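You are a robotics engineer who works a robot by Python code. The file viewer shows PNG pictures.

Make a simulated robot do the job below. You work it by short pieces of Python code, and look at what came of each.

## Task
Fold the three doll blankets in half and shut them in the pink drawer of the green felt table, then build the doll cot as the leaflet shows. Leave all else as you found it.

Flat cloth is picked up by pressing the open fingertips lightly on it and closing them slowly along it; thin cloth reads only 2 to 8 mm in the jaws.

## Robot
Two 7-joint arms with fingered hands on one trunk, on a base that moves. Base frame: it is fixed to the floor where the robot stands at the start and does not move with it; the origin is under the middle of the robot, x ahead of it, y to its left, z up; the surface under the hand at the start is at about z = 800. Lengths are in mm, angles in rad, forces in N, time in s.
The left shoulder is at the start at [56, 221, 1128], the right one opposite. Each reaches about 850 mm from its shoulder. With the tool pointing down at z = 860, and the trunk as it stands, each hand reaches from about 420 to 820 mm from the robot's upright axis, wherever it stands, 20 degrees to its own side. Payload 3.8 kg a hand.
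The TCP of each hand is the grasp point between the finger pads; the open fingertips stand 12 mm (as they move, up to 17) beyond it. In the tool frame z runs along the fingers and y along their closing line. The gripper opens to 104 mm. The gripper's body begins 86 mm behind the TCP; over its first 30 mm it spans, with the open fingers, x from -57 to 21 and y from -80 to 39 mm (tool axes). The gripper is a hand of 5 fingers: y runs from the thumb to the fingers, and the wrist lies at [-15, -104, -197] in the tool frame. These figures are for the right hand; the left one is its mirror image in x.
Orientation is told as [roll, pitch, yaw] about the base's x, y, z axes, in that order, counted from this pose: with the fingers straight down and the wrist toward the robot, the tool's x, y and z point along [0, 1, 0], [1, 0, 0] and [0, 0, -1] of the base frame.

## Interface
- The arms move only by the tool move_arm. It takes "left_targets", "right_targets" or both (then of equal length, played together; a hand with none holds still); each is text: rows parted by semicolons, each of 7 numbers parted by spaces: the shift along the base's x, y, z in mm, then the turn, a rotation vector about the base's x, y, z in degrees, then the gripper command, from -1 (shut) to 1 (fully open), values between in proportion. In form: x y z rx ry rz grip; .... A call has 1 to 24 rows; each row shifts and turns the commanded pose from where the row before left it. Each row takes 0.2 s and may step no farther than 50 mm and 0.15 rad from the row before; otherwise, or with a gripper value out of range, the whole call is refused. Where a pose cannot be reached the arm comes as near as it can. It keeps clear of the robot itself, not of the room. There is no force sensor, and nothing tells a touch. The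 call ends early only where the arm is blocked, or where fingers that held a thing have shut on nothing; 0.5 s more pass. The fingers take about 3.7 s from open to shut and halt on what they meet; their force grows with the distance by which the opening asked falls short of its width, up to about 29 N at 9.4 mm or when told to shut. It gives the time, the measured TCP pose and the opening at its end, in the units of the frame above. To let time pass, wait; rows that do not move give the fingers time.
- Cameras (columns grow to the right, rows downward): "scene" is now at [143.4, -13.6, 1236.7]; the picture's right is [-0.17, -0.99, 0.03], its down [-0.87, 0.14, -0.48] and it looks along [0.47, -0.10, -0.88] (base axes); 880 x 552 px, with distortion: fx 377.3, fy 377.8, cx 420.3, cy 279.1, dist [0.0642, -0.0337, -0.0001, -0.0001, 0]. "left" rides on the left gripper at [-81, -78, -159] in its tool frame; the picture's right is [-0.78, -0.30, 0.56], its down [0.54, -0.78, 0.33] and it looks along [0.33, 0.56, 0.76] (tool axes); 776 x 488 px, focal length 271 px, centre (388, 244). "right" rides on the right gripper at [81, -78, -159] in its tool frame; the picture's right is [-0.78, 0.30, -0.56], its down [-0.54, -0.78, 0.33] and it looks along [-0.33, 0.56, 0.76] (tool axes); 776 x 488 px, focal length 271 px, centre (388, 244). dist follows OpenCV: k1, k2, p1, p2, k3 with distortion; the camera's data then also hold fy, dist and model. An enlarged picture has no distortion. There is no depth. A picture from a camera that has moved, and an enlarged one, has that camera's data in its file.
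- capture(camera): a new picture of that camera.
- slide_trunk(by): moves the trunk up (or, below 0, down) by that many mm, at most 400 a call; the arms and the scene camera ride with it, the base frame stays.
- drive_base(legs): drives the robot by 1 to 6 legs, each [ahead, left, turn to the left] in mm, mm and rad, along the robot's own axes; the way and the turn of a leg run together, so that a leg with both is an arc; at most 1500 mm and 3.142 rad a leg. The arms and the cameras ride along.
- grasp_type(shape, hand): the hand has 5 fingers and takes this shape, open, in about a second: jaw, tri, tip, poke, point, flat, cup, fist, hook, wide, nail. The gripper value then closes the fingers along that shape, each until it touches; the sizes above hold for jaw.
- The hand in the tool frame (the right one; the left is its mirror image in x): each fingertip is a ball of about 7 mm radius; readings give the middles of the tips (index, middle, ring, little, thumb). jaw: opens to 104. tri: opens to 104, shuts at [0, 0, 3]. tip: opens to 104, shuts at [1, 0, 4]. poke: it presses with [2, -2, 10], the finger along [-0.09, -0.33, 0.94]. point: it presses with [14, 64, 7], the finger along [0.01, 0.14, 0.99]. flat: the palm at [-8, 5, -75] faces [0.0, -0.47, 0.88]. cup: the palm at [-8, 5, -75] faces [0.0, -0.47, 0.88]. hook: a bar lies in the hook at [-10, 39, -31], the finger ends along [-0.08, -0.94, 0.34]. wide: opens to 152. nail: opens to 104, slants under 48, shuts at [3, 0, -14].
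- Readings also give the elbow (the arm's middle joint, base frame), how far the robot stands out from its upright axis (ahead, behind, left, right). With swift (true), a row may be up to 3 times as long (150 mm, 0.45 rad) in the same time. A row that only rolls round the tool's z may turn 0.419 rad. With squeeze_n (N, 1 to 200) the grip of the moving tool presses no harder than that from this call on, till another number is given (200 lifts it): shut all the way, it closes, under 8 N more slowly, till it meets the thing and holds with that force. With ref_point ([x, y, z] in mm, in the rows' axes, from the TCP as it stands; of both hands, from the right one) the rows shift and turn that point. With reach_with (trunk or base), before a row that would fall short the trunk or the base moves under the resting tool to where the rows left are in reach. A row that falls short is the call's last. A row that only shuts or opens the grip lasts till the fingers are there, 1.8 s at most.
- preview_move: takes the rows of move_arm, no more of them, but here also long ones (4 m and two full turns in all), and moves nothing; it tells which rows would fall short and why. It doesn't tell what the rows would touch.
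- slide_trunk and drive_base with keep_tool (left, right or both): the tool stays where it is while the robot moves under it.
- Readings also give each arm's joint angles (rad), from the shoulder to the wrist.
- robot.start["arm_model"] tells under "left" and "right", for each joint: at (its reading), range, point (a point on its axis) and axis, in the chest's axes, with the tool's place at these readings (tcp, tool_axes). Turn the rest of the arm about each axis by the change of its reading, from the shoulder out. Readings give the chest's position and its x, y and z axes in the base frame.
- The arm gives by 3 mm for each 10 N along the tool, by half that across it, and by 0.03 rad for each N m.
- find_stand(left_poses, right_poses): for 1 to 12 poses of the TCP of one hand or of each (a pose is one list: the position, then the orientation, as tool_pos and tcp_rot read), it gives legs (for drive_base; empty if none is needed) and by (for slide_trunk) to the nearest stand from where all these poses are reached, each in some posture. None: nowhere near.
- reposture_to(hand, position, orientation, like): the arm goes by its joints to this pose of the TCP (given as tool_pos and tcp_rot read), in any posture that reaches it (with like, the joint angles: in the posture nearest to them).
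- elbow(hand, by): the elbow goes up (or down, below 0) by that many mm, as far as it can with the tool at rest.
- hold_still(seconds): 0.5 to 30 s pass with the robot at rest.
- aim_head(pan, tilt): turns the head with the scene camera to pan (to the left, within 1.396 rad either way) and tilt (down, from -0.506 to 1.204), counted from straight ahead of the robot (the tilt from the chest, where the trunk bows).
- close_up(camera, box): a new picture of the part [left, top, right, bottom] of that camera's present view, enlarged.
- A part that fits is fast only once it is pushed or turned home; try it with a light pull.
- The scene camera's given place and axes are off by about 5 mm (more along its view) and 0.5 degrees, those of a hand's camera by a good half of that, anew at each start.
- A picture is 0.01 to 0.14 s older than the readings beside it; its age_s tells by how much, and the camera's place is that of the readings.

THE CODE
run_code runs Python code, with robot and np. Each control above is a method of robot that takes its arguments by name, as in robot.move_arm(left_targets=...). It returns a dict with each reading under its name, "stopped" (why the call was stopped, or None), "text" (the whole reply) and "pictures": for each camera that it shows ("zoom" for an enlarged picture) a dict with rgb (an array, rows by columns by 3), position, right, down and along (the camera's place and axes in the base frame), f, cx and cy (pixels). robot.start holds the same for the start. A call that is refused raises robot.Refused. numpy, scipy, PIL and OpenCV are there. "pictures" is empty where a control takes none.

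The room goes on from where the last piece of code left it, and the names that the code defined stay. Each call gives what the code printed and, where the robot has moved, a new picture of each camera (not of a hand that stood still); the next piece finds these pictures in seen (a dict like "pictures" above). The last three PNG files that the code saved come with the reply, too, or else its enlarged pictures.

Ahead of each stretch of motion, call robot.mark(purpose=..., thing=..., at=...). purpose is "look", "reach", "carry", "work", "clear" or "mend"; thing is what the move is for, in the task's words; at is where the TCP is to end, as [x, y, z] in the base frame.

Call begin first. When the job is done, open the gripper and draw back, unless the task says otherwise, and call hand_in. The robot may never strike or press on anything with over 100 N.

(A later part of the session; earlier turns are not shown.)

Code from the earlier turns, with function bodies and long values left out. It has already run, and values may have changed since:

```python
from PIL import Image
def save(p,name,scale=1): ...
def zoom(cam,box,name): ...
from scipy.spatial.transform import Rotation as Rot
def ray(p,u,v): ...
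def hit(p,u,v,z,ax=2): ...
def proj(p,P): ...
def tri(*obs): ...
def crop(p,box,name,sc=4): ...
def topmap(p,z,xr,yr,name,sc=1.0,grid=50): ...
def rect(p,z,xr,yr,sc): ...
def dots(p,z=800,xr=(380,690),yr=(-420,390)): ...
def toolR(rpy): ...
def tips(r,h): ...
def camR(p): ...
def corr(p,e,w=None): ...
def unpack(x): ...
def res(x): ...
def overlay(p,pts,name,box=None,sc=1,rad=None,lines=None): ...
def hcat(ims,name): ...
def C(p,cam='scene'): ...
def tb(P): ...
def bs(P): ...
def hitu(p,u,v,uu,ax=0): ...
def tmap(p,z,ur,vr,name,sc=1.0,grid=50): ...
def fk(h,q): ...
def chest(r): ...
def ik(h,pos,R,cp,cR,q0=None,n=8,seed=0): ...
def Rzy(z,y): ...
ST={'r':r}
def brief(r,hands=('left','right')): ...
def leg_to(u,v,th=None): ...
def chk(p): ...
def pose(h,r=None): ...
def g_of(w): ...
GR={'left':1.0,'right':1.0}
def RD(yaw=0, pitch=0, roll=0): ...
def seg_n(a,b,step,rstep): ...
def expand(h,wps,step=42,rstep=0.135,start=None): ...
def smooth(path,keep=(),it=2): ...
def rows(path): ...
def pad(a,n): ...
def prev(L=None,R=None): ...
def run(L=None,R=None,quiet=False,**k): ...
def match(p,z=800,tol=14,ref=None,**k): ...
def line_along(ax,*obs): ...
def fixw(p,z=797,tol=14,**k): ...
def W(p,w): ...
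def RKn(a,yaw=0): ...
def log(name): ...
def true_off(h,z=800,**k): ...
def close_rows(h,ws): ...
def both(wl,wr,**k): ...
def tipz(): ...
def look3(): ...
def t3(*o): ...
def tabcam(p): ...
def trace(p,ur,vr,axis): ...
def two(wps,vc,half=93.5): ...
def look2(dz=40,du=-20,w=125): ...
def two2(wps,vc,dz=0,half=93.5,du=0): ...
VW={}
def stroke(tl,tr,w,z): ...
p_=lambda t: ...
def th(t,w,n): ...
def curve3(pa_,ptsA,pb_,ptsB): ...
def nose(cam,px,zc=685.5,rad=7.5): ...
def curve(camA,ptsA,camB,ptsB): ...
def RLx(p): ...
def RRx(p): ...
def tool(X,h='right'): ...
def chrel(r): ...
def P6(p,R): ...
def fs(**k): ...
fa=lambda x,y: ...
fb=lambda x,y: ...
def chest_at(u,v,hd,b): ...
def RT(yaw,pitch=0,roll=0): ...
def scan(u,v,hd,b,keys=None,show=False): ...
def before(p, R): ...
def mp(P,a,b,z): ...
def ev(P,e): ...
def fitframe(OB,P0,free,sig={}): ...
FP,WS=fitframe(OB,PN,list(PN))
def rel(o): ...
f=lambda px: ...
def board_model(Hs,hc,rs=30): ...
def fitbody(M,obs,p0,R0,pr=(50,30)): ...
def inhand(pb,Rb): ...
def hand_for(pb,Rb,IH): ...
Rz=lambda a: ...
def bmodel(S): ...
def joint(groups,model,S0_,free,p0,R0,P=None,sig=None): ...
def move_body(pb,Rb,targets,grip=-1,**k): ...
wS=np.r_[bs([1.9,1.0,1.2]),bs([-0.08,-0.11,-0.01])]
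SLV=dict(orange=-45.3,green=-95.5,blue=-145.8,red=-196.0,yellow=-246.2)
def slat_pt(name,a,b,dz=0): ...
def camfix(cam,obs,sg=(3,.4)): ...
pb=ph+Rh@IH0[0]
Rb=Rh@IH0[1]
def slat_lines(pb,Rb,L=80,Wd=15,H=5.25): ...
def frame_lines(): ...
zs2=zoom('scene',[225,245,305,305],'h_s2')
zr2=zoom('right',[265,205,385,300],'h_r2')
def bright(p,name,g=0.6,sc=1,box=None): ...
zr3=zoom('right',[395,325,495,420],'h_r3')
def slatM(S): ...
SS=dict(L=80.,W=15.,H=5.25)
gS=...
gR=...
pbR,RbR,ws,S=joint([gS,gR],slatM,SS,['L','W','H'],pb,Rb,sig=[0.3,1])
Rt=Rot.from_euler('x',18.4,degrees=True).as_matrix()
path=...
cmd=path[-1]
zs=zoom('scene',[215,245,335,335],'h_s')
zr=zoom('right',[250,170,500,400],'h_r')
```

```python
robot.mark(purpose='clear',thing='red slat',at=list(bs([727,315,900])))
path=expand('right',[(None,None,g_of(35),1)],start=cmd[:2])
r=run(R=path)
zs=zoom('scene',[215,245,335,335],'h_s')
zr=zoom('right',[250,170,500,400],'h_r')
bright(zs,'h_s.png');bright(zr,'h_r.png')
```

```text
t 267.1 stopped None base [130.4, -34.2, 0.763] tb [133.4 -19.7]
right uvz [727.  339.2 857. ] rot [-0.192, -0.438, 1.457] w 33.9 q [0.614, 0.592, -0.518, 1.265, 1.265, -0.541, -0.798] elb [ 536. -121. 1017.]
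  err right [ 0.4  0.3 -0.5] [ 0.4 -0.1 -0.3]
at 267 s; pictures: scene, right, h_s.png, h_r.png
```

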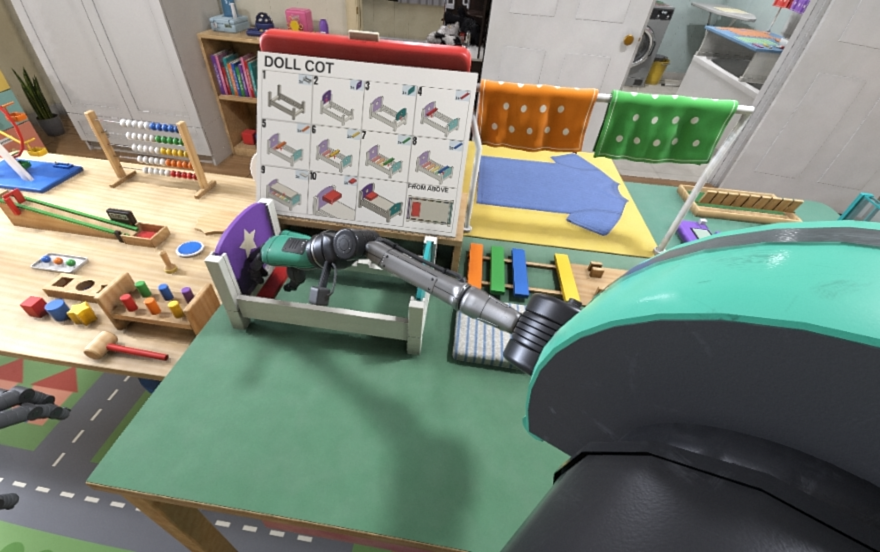

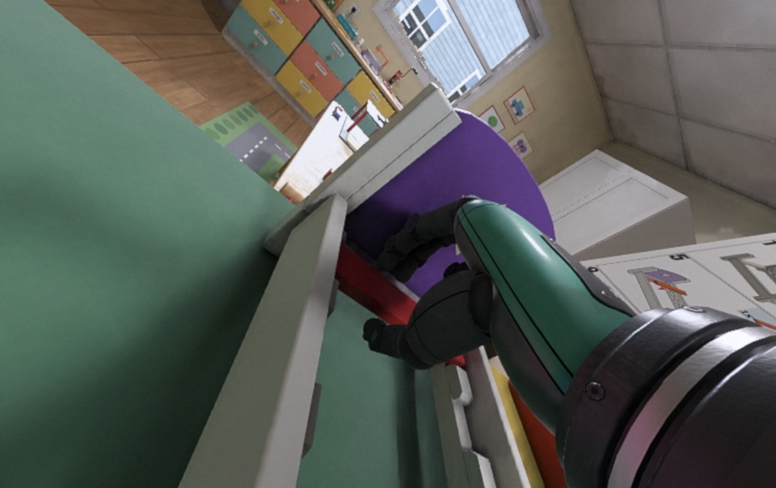

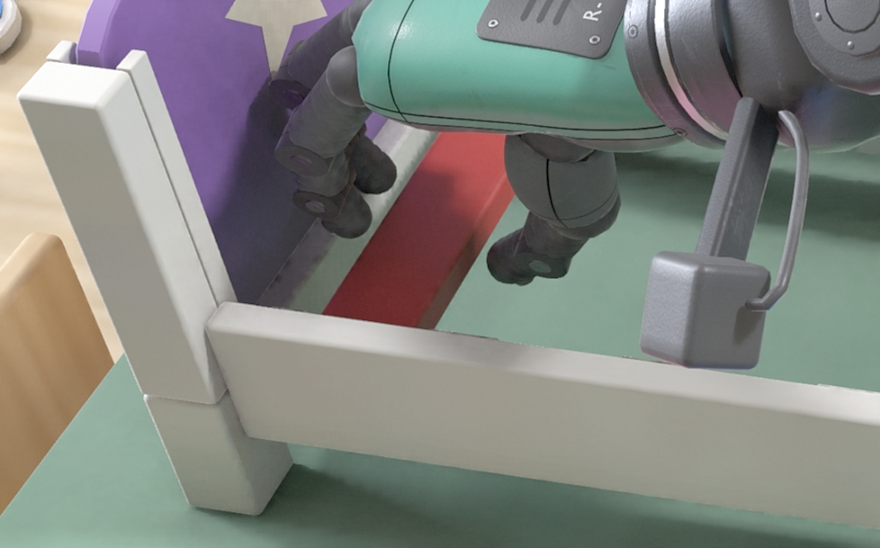

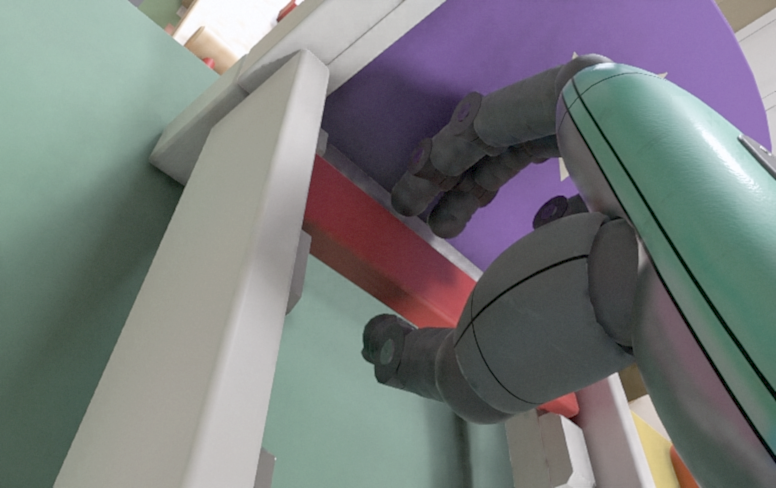

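```python
c=W(C(VW['L1zs']),wS)
for n,(x,y,z) in dict(footL=(50,318,799.4),footR=(80,321,799.4),orNL=(133,360,817.7),orNR=(204,368,817.7),orFL=(152,140,817.7),orFR=(212,146,817.7),grNL=(249,375,817.7),grNR=(321,381,817.7),blNL=(364,390,817.7),blNR=(439,398,817.7),yeNL=(610,424,817.7),yeNR=(690,431,817.7),yeFL=(565,192,817.7),railend=(124,318,807.5),railend2=(123,330,807.5),matc=(95,406,824)).items():
    print(n,tb(hit(c,x,y,z)).round(1))
save(VW['SL1'],'o1.png');save(VW['SL2'],'o2.png')
print([k for k in VW])
```

```text
footL [874.    8.2 799.4]
footR [874.7  -5.4 799.4]
orNL [833.5 -29.2 817.7]
orNR [834.5 -59.6 817.7]
orFL [994.5 -30.1 817.7]
orFR [995.8 -59.6 817.7]
grNL [834.  -78.8 817.7]
grNR [ 836.3 -109.5  817.7]
blNL [ 834.4 -127.6  817.7]
blNR [ 835.7 -159.3  817.7]
yeNL [ 834.  -230.6  817.7]
yeNR [ 836.3 -264.   817.7]
yeFL [ 994.8 -230.6  817.7]
railend [871.5 -24.5 807.5]
railend2 [863.4 -24.5 807.5]
matc [795.7 -14.6 824. ]
['Yframe', 'Yparts', 'Yframe2', 'Yparts2', 'P1', 'F1', 'F2', 'P2', 'R1a', 'R1b', 'L1a', 'F3', 'R2a', 'L2a', 'Fb', 'B1', 'B2', 'B1s', 'P3', 'Bg', 'Hr', 'Hs', 'Hl', 'SL1', 'SL2', 'M1', 'L1', 'L1s', 'L1pose', 'L1z', 'L1zs']
at 267 s; pictures: o1.png, o2.png
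```

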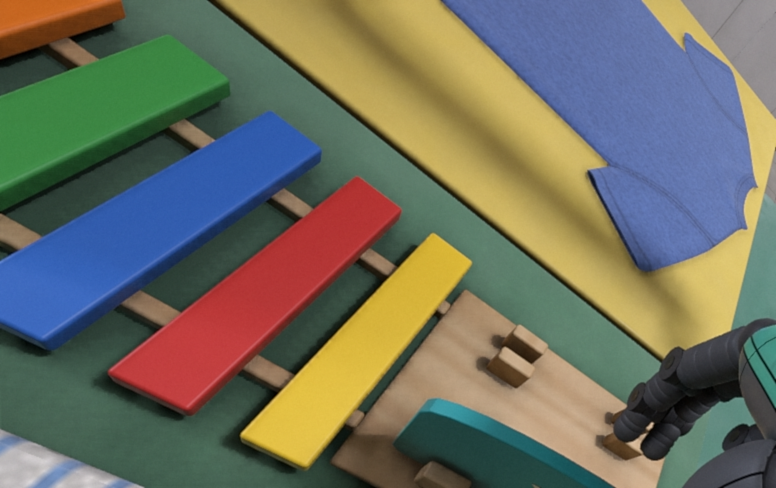

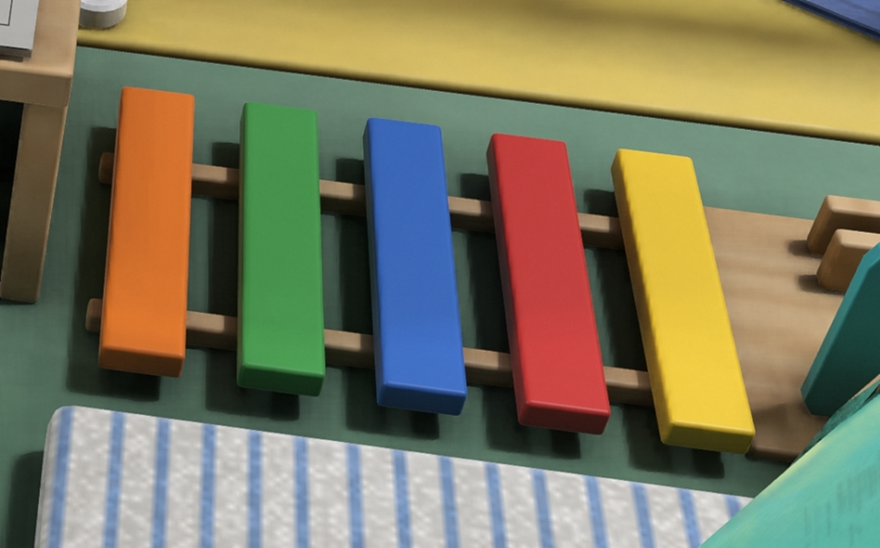

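```python
RO=RD(90,-6,-8)
g=g_of(33.5)
p0=cmd[0]
wps=[(p0+[0,-5,14],cmd[1],g_of(35),1),(p0+[0,-22,48],cmd[1],g_of(35),1),((727,235,965),RD(90,-20,-10),g_of(35)),((732,100,985),RD(90,-13,-9),g_of(35)),((750,10,975),RD(90,-9,-8),g_of(35)),((795,-45,925),RO,g_of(35)),((836,-46,852),RO,g_of(35))]
path=smooth(expand('right',wps,start=cmd[:2]),keep=(1,))
for p in path: print(p[0].round())
q=prev(R=path+expand('right',[((852,-45,830),RO,g,1),((853,-45,814),RO,g,1)],start=path[-1][:2])[1:])
print(tb(seen['scene']['position']))
```

```text
[727. 339. 858.]
[727. 334. 872.]
[727. 313. 900.]
[727. 289. 924.]
[727. 262. 944.]
[727. 233. 959.]
[728. 201. 969.]
[730. 168. 975.]
[731. 134. 979.]
[734. 101. 982.]
[738.  70. 981.]
[745.  41. 978.]
[753.  14. 970.]
[766.  -8. 958.]
[780. -26. 940.]
[797. -38. 918.]
[816. -44. 887.]
[836. -46. 852.]
every row is in reach
right fingertips at the last pose, as now bent (base frame): [[838.0, -113.0, 811.0], [856.0, -114.0, 814.0], [858.0, -152.0, 874.0], [868.0, -157.0, 881.0], [841.0, -162.0, 808.0]]
[ 245.451   14.819 1354.7  ]
at 267 s; pictures: scene
```

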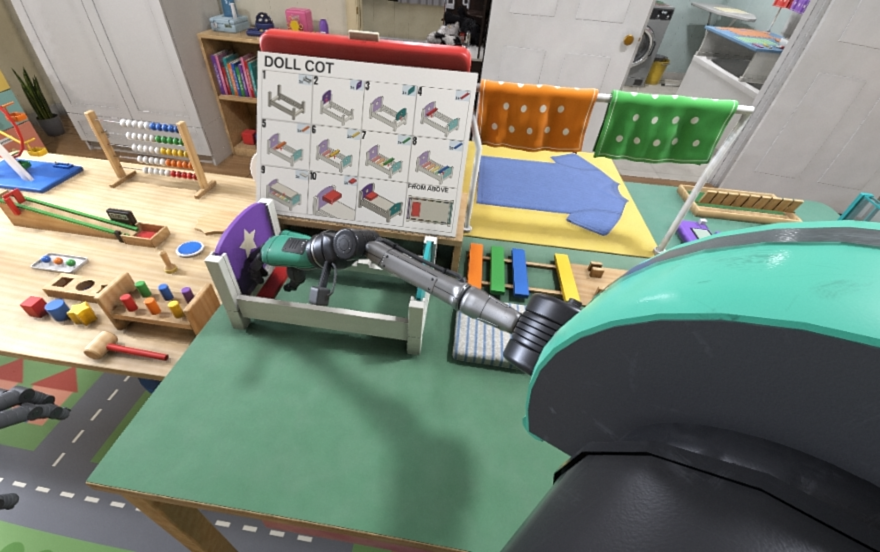

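```python
robot.mark(purpose='reach',thing='orange slat',at=list(bs([853,-45,814])))
r=run(R=path); cmd=path[-1]
zs=zoom('scene',[420,190,560,310],'h_s')
zr=zoom('right',[250,150,520,420],'h_r')
bright(zs,'h_s.png',0.8);bright(zr,'h_r.png',0.8)
zc=zoom('scene',[230,225,350,320],'h_c')
```

```text
t 271.0 stopped None base [130.5, -34.2, 0.763] tb [133.5 -19.7]
right uvz [836.6 -46.5 850.9] rot [-0.143, -0.11, 1.463] w 33.9 q [-0.113, 1.066, 0.258, 1.286, 1.763, -1.056, -1.332] elb [ 524. -305. 1081.]
  err right [ 0.6 -0.5 -1.1] [ 0.3 -0.2  0.1]
at 271 s; pictures: scene, right, h_s.png, h_r.png, h_c.png
```

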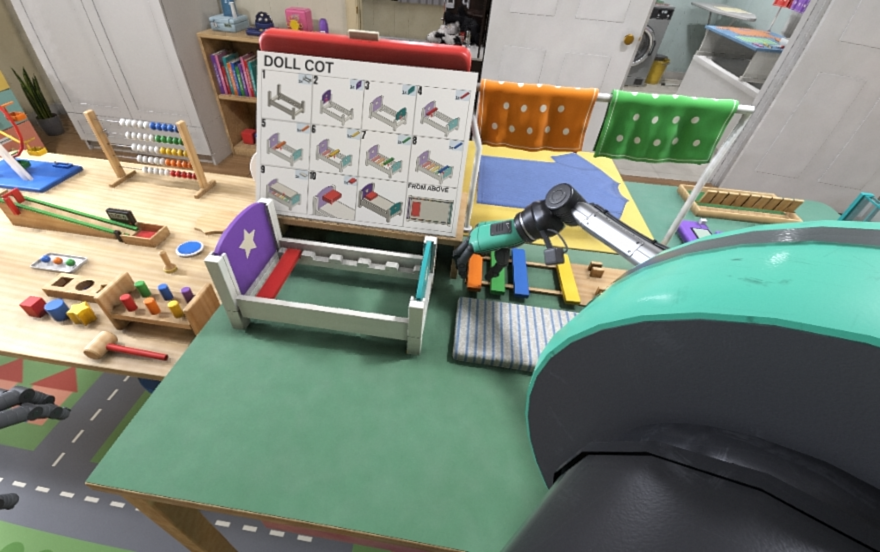

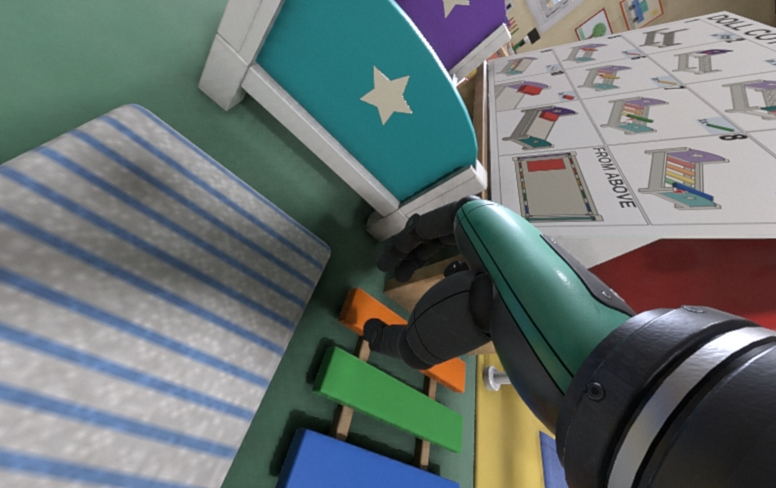

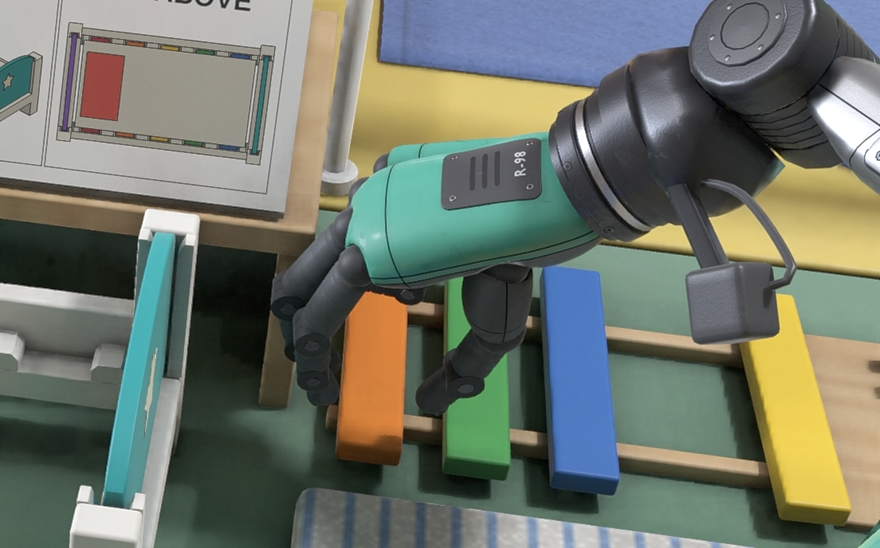

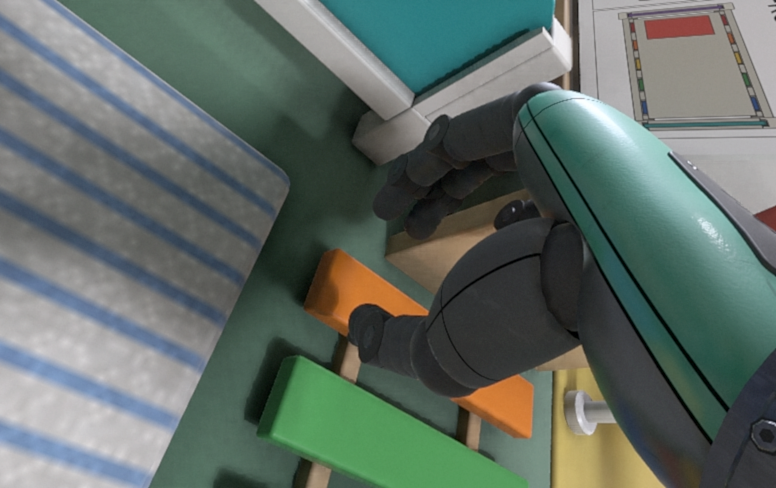

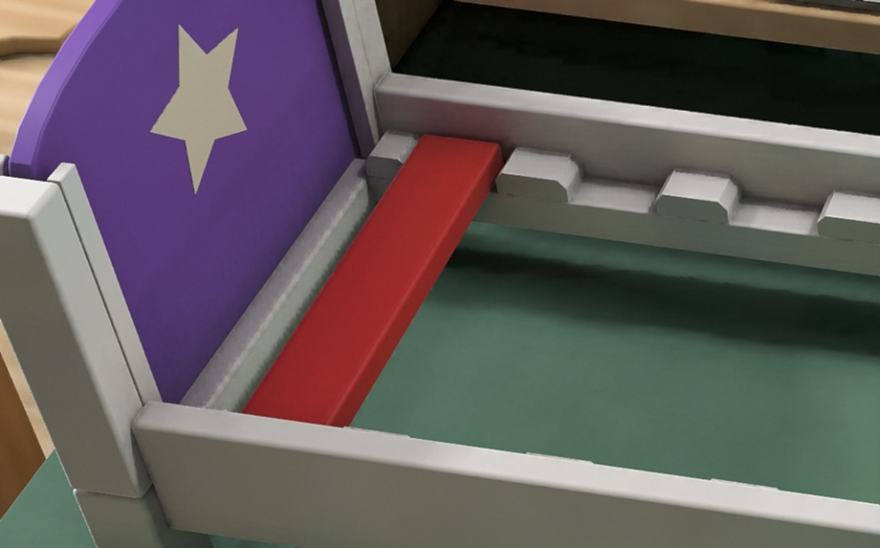

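```python
cr=C(zr,'right')
obs=[(slat_pt('orange',-1,1),336,248),(slat_pt('orange',-1,-1),318,311),(slat_pt('orange',-1,-1,-10.4),303,309),(slat_pt('orange',1,-1),532,438),(slat_pt('orange',1,1),533,385),(slat_pt('green',-1,1),299,355),(slat_pt('green',-1,-1),272,434),(slat_pt('green',-1,-1,-10.4),256,434),(ev(FP,'Do,-Lh-pw,0'),378,167)]
w=camfix(cr,obs)
cw=W(cr,w)
print('easel foot',tb(hit(cw,387,258,799.4)).round(1))
cs=W(C(zs),wS)
print('foot scene',tb(hit(cs,286,409,799.4)).round(1))
for n,a,b in(('idx tip',(322,392),(390,205)),('thumb',(433,400),(366,322)),('idxDIP',(315,383),(397,171)),('idxPIP',(311,347),(437,133))):
    print(n,t3((cs,*a),(cw,*b)))
tp=tips(ST['r'],'right');print(tb(tp[0]).round(1),tb(tp[1]).round(1),tb(tp[4]).round(1))
print('mid PIP at told u', tb(hit(cs,287,306,886)).round(1))
L=[]
for n in('orange','green'):L+=slat_lines(np.array([915,SLV[n],812.5]),np.eye(3))
overlay(cw,[],'o1.png',lines=L+[[bs([874.7,-5.4,799.4]),bs([874.7,-5.4,896])],[bs([874.7,-5.4,799.4]),bs([974.7,-5.4,799.4])]],sc=1.6)
overlay(cs,[tp[0],tp[1],tp[4]],'o2.png',lines=L,rad=7,sc=1.5);
```

```text
res 3.6 shift at TCP [-0.8  0.1  4.1]
easel foot [877.4  -5.8 799.4]
foot scene [875.   -4.8 799.4]
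idx tip (array([832.9, -18.4, 850.1]), array([0.3, 0.3]))
thumb (array([839.9, -68.9, 847.6]), array([0.1, 0.1]))
idxDIP (array([821.3, -14.1, 864.6]), array([0.2, 0.2]))
idxPIP (array([816.4,  -9.6, 889.2]), array([0.6, 0.6]))
[827.8 -22.  848. ] [845.5 -21.6 850.2] [837.2 -70.6 845.1]
mid PIP at told u [845.7   2.5 886. ]
at 271 s; pictures: o1.png, o2.png
```

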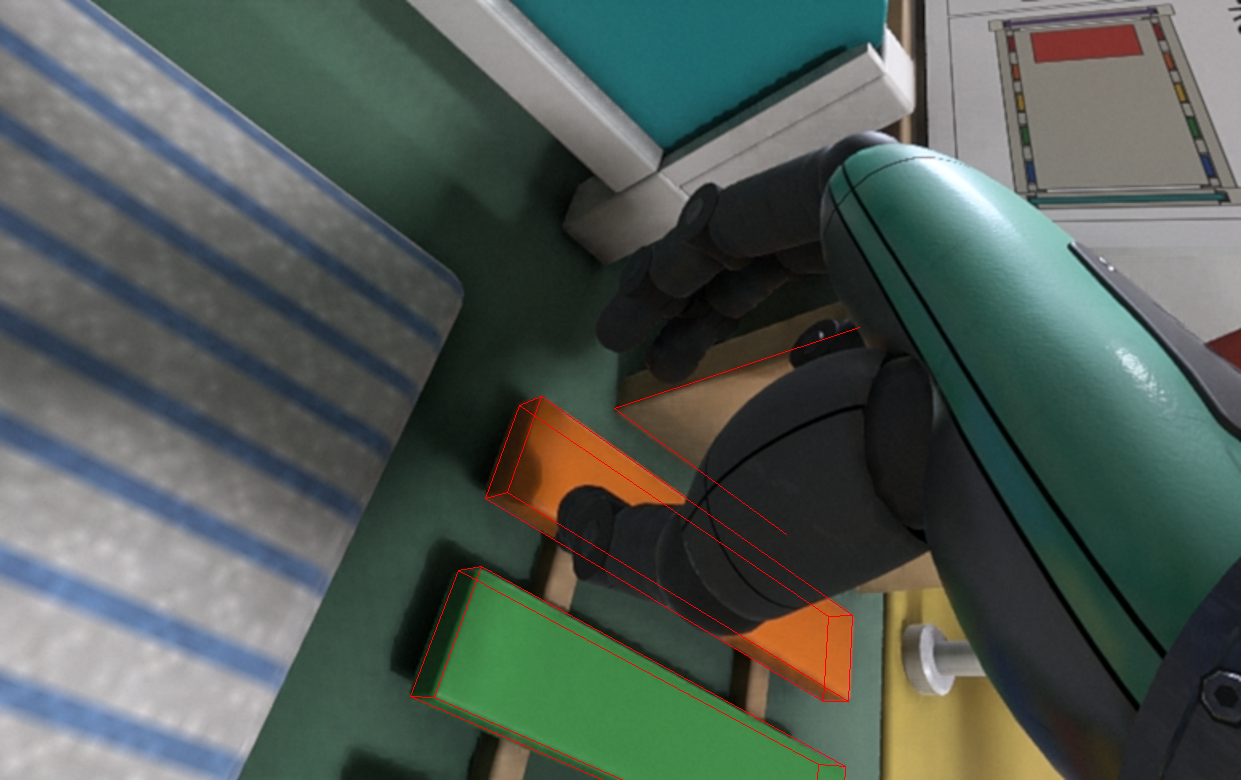

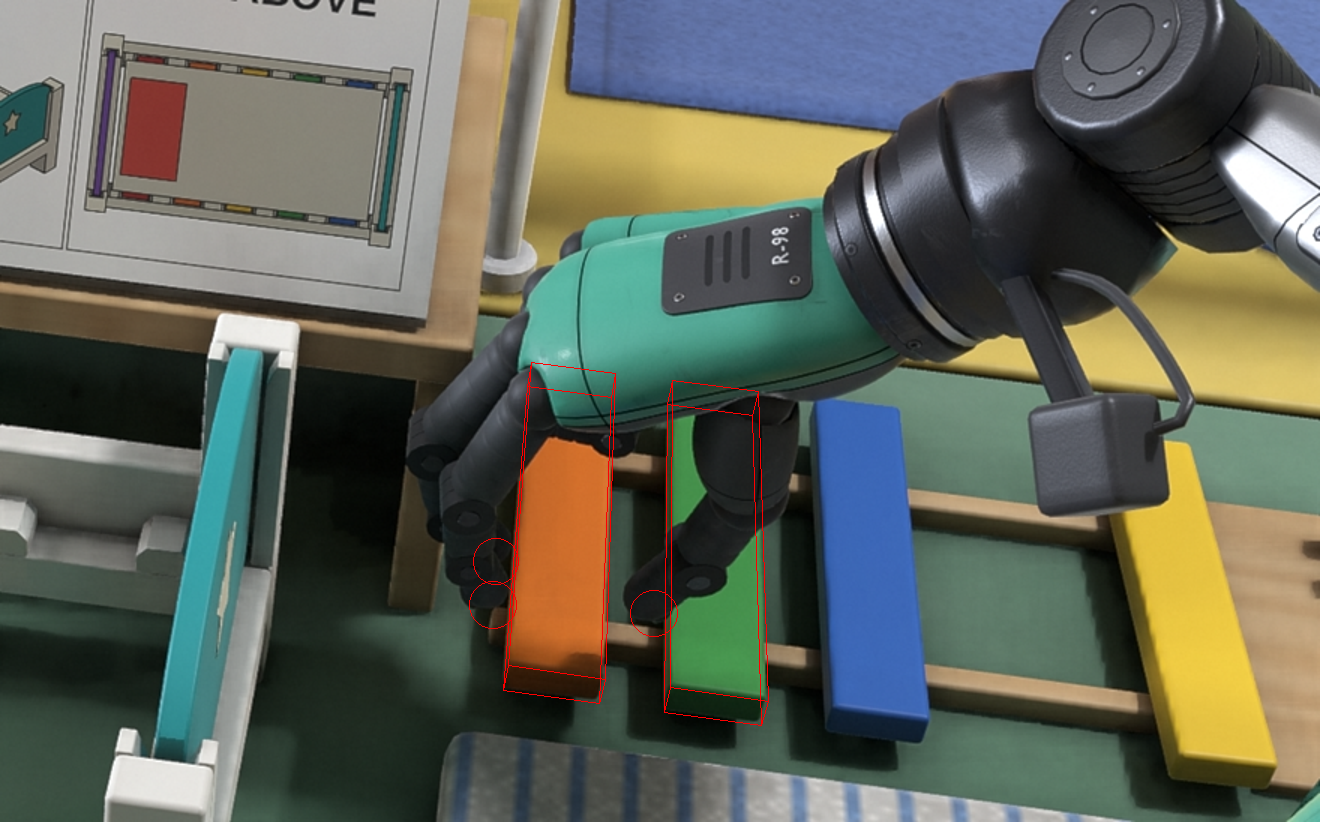

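```python
zt_=zoom('scene',[455,245,515,295],'h_t'); bright(zt_,'h_t.png',0.55)
```

```text
at 271 s; pictures: h_t.png
```

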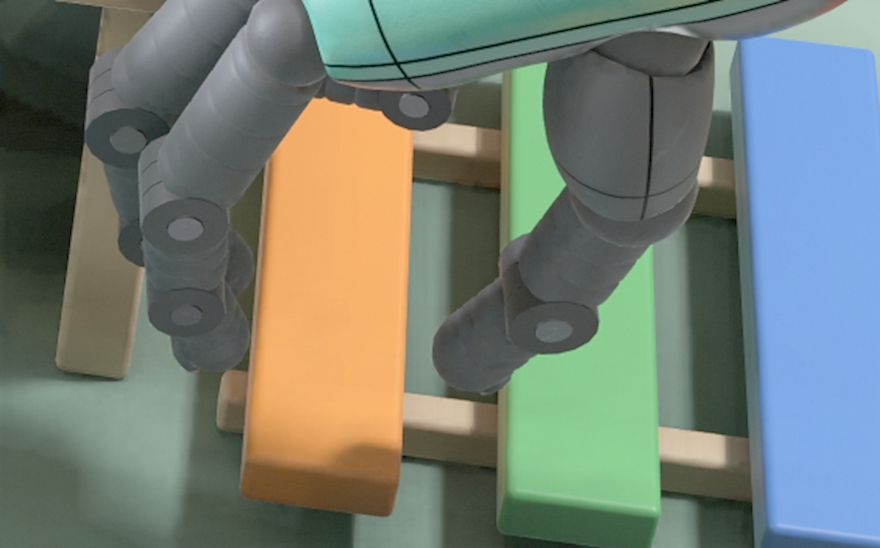

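```python
ct=W(C(zt_),wS)
for n,x,y,u in [('th in',432,350,839.5),('th ctr',473,350,839.5),('nail',490,393,838),('nail2',510,378,838),('distal',535,352,838),('dip ctr',553,329,829),('dip out',599,322,829),('dip low',553,354,829),('idx in',250,335,832.5),('idx out',172,345,832.5),('mid in',254,265,851)]:
    print(n,np.round(hitu(ct,x,y,u),1))
for n,x,y in [('or L',245,470),('or R',400,480),('gr L',503,500),('gr R',660,505)]: print(n,tb(hit(ct,x,y,817.7)).round(1))
```

```text
th in [839.5 -60.8 848.5]
th ctr [839.5 -68.3 849.9]
nail [838.  -73.  841.1]
nail2 [838.  -76.  845.5]
distal [838.  -79.5 852.7]
dip ctr [829.  -80.3 866.4]
dip out [829.  -88.1 869.5]
dip low [829.  -81.4 860.4]
idx in [832.5 -26.1 852.2]
idx out [832.5 -12.  847.2]
mid in [851.  -25.7 853.9]
or L [832.8 -29.8 817.7]
or R [835.9 -59.7 817.7]
gr L [834.2 -79.6 817.7]
gr R [ 838.8 -109.8  817.7]
at 271 s; pictures: none, as the robot has not moved
```

```python
RO=RD(90,-2,-8); gp=np.array([852,-45.9,816.3])
path=expand('right',[((848,-45.9,836),RO,g_of(35),1),((851.5,-45.9,823),RO,g_of(35),1),(gp,RO,g_of(35),1)],start=cmd[:2])
r=run(R=path); cmd=path[-1]
zt_=zoom('scene',[445,240,525,305],'h_t'); bright(zt_,'h_t.png',0.6)
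zr=zoom('right',[280,190,480,380],'h_r');bright(zr,'h_r.png',0.6)
```

```text
t 272.1 stopped None base [130.4, -34.2, 0.763] tb [133.4 -19.7]
right uvz [851.9 -45.5 815.6] rot [-0.143, -0.04, 1.456] w 33.9 q [0.091, 1.037, 0.065, 1.133, 1.684, -1.052, -1.367] elb [ 539. -278. 1072.]
  err right [-0.1  0.4 -0.7] [ 0.3 -0.2 -0.3]
at 272 s; pictures: scene, right, h_t.png, h_r.png
```

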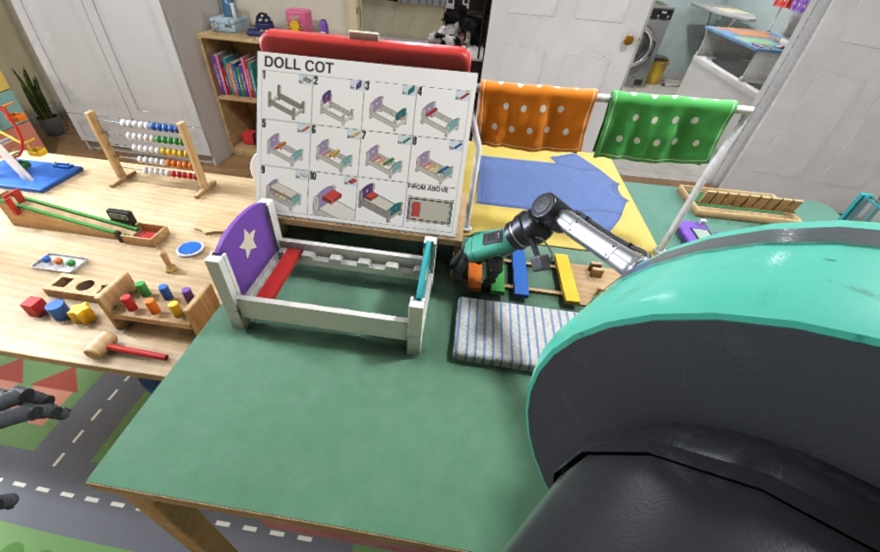

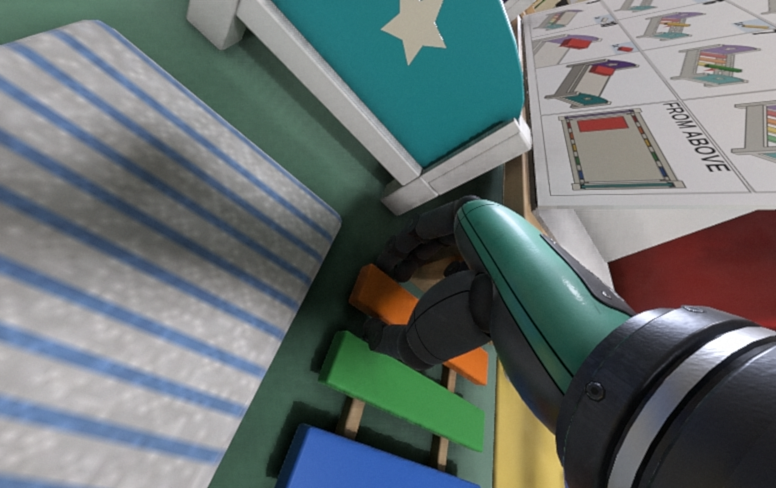

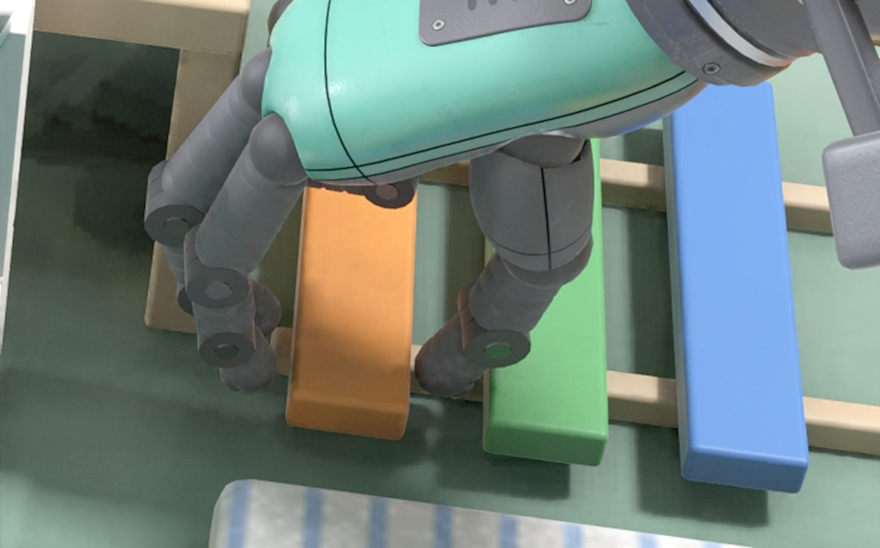

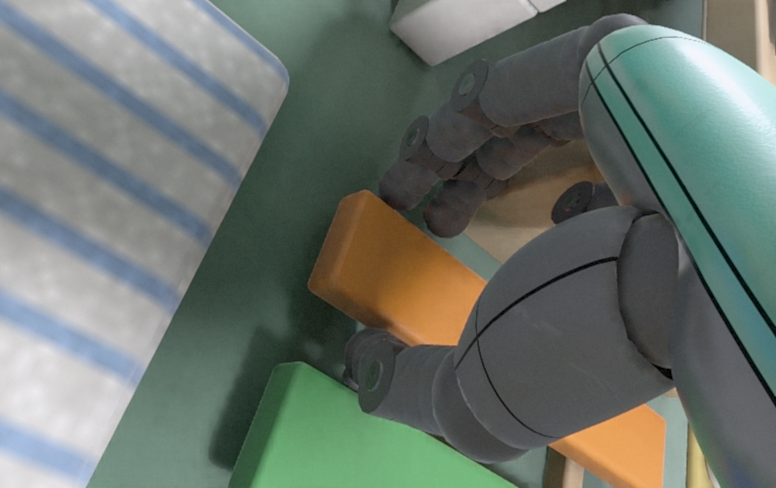

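```python
cr=C(zr,'right');ct=W(C(zt_),wS)
obs=[(slat_pt('orange',-1,1),366,188),(slat_pt('orange',-1,-1,-10.4),307,287),(slat_pt('orange',-1,1,-10.4),340,199),(slat_pt('orange',1,1),666,419),(slat_pt('green',-1,1),302,361),(slat_pt('green',-1,1,-10.4),274,366),(ev(FP,'Do,-Lh-pw,0'),431,67)]
w=camfix(cr,obs);cw=W(cr,w)
for n,a,b in(('idx tip',(250,368),(402,186)),('mid',(256,311),(447,213)),('thumb',(446,368),(368,352))):
    print(n,t3((ct,*a),(cw,*b)))
tp=tips(ST['r'],'right');print(tb(tp[0]).round(1),tb(tp[1]).round(1),tb(tp[4]).round(1))
```

```text
res 5.6 shift at TCP [2.  0.8 2.2]
idx tip (array([848.5, -18.9, 813.9]), array([0.1, 0.1]))
mid (array([865.2, -19. , 818.2]), array([0.5, 0.5]))
thumb (array([854. , -68.9, 816.9]), array([0.8, 0.8]))
[843.2 -21.1 811. ] [861.  -20.7 813.1] [852.3 -69.9 811.5]
at 272 s; pictures: none, as the robot has not moved
```

```python
gp=np.array([852,-45.9,815.2])
path=expand('right',[(gp,RO,g_of(35),1),(gp,RO,g_of(15),1)],start=cmd[:2])
r=run(R=path,squeeze_n=8); cmd=path[-1]
print(r['right_fingertips'])
zt_=zoom('scene',[445,240,525,305],'h_t'); bright(zt_,'h_t.png',0.6)
zr=zoom('right',[280,190,500,400],'h_r');bright(zr,'h_r.png',0.6)
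```

```text
t 273.5 stopped None base [130.4, -34.2, 0.763] tb [133.4 -19.7]
right uvz [852.5 -46.1 814.1] rot [-0.143, -0.04, 1.456] w 25.9 q [0.093, 1.035, 0.063, 1.127, 1.682, -1.052, -1.372] elb [ 539. -278. 1072.]
  err right [ 0.5 -0.2 -1.1] [ 0.3 -0.2 -0.3]
[[9.1, 18.7, 3.3], [-7.9, 18.7, 3.9], [-24.7, -7.3, -60.4], [-36.0, -7.5, -66.8], [0.6, -20.8, 3.3]]
at 273 s; pictures: scene, right, h_t.png, h_r.png
```

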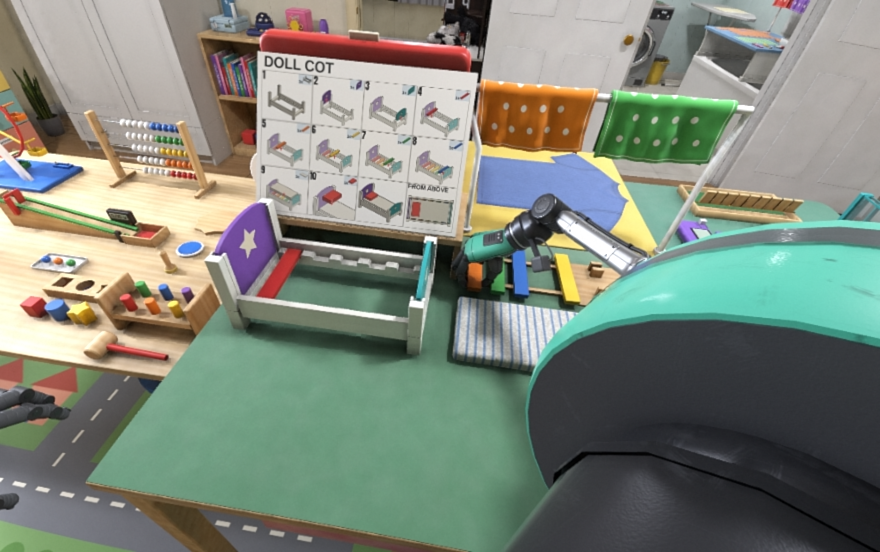

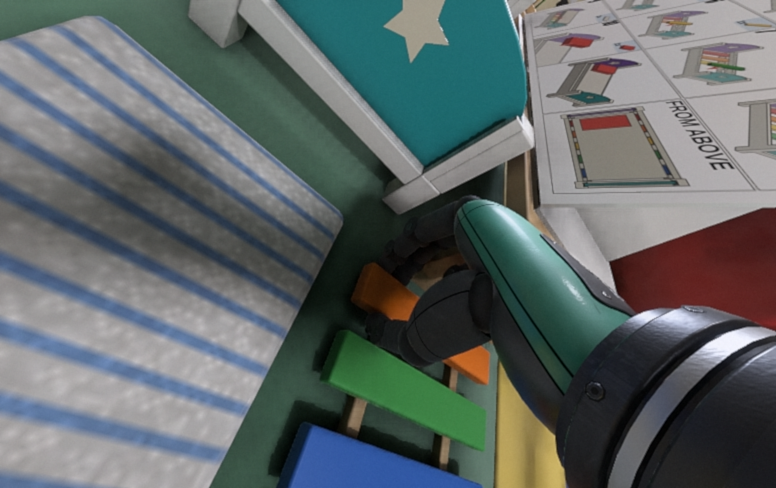

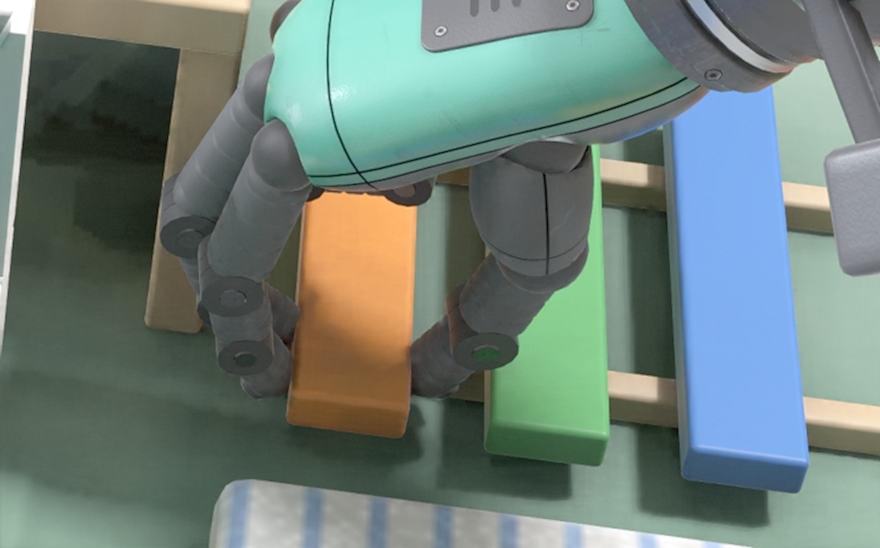

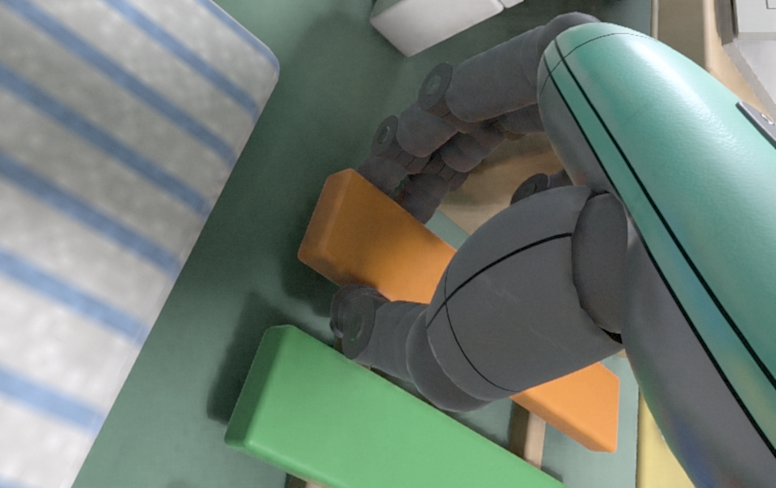

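```python
robot.mark(purpose='carry',thing='orange slat',at=list(bs([692,279,858])))
g=GR['right']; RP=RD(90,-19,-8)
wps=[(gp+[-1,0,10],RO,g,1),(gp+[-10,-2,32],RO,g,1),((770,-52,910),RD(90,-3,-8),g),((705,-45,975),RD(90,-6,-8),g),((692,90,990),RD(90,-12,-8),g),((692,210,960),RD(90,-17,-8),g),((692,274,898),RP,g)]
path=smooth(expand('right',wps,start=cmd[:2]),keep=(1,2))
for p in path: print(p[0].round())
q=prev(R=path)
if 'every row is in reach' in q['text']:
    r=run(R=path[:5])
    zr=zoom('right',[280,190,500,400],'h_r');bright(zr,'h_r.png',0.6)
```

```text
[852. -46. 815.]
[851. -46. 825.]
[842. -48. 847.]
[818. -49. 868.]
[794. -50. 889.]
[771. -51. 910.]
[748. -49. 932.]
[728. -45. 952.]
[712. -33. 968.]
[703.  -9. 978.]
[698.  22. 982.]
[695.  57. 985.]
[693.  92. 985.]
[692. 130. 979.]
[692. 169. 969.]
[692. 203. 956.]
[692. 230. 939.]
[692. 253. 919.]
[692. 274. 898.]
every row is in reach
right fingertips at the last pose, as now bent (base frame): [[712.0, 217.0, 899.0], [729.0, 214.0, 902.0], [731.0, 167.0, 956.0], [741.0, 163.0, 963.0], [716.0, 178.0, 888.0]]
t 274.8 stopped None base [130.4, -34.2, 0.763] tb [133.4 -19.7]
right uvz [794.4 -50.3 888.9] rot [-0.145, -0.053, 1.457] w 25.5 q [-0.454, 1.093, 0.545, 1.592, 1.693, -1.047, -1.114] elb [ 503. -341. 1100.]
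  err right [ 0.2  0.1 -0.2] [ 0.4 -0.3 -0.3]
at 275 s; pictures: scene, right, h_r.png
```

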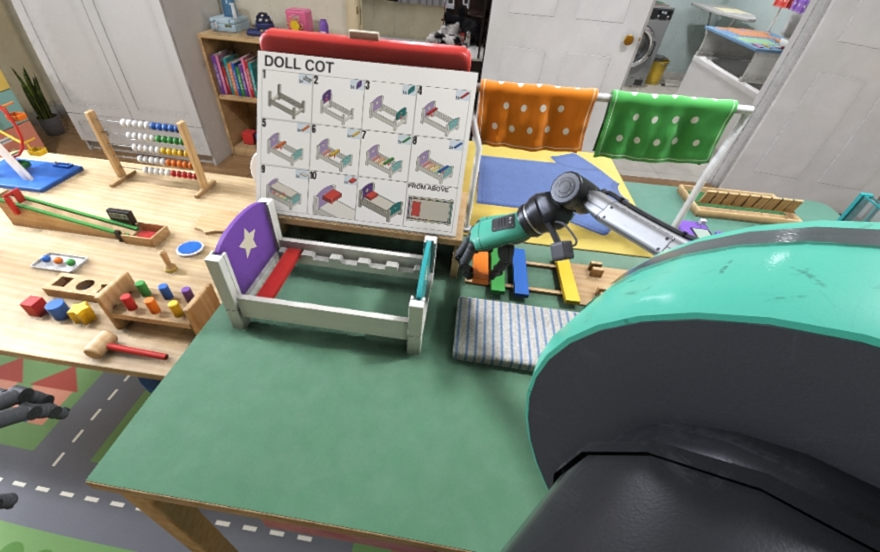

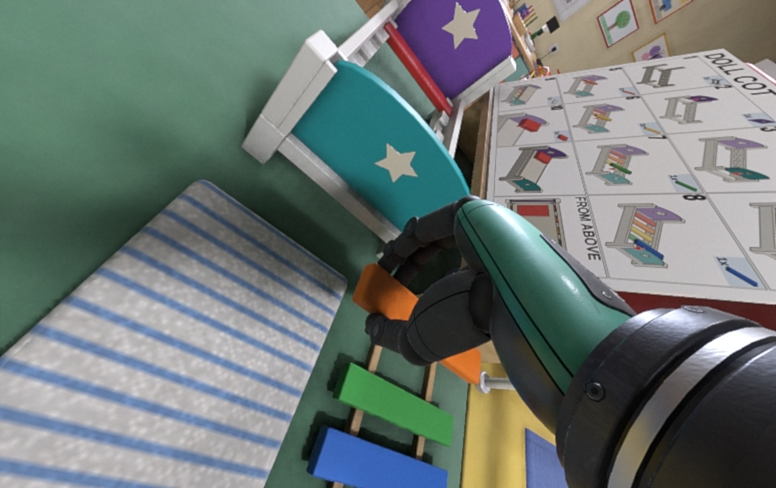

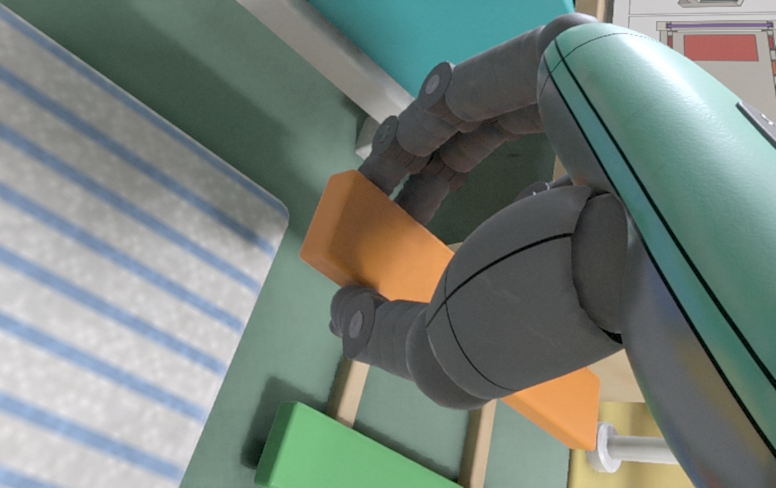

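```python
r=run(R=path[4:]); cmd=path[-1]
zs=zoom('scene',[205,225,365,335],'h_s')
zr=zoom('right',[230,110,520,420],'h_r')
bright(zs,'h_s.png',0.7);bright(zr,'h_r.png',0.7)
```

```text
t 278.3 stopped None base [130.4, -34.1, 0.763] tb [133.3 -19.6]
right uvz [691.2 274.4 897.2] rot [-0.14, -0.335, 1.456] w 25.5 q [-1.155, 2.238, 0.585, 1.651, 1.794, 0.133, -0.171] elb [ 614. -136. 1260.]
  err right [-0.8  0.4 -0.8] [ 0.2 -0.  -0.3]
at 278 s; pictures: scene, right, h_s.png, h_r.png
```

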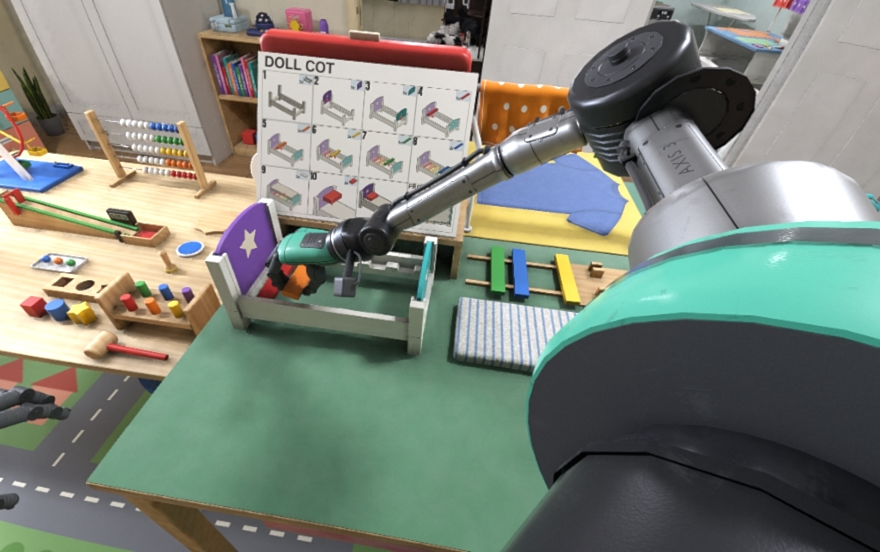

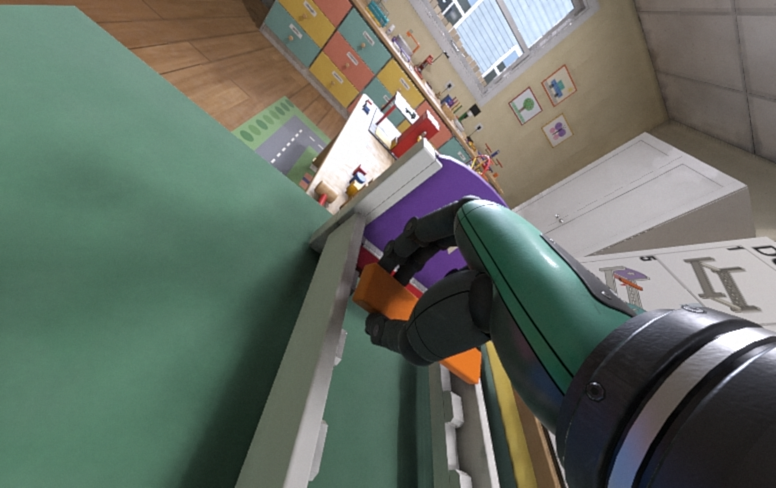

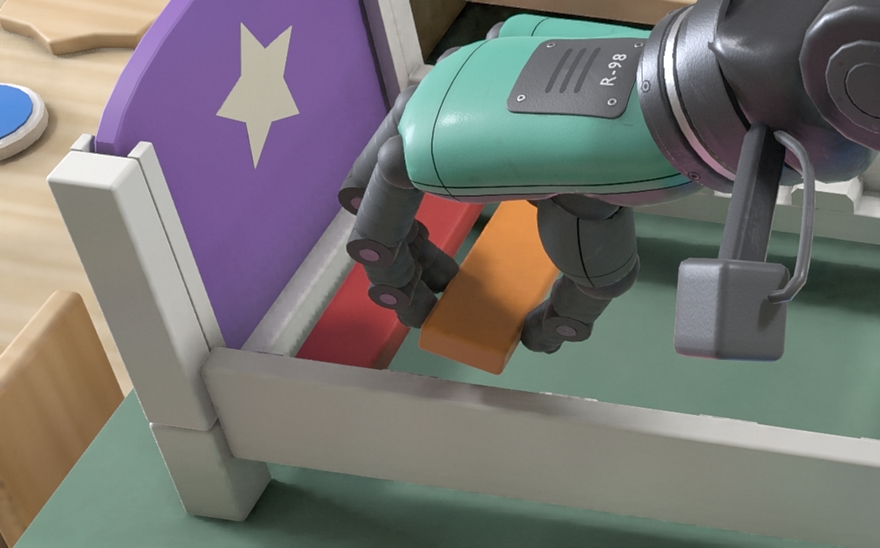

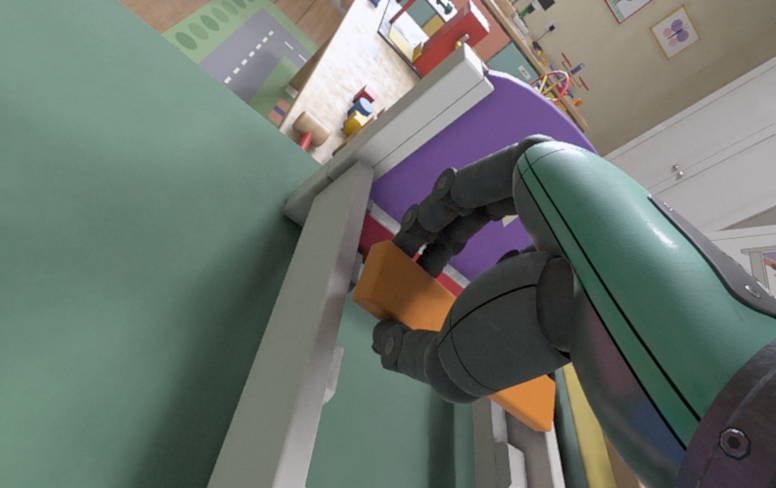

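```python
zs2=zoom('scene',[255,255,335,315],'h_s2')
zr2=zoom('right',[305,200,425,320],'h_r2')
zr3=zoom('right',[415,335,515,440],'h_r3')
bright(zs2,'h_s2.png');bright(zr2,'h_r2.png');bright(zr3,'h_r3.png')
```

```text
at 278 s; pictures: h_s2.png, h_r2.png, h_r3.png
```

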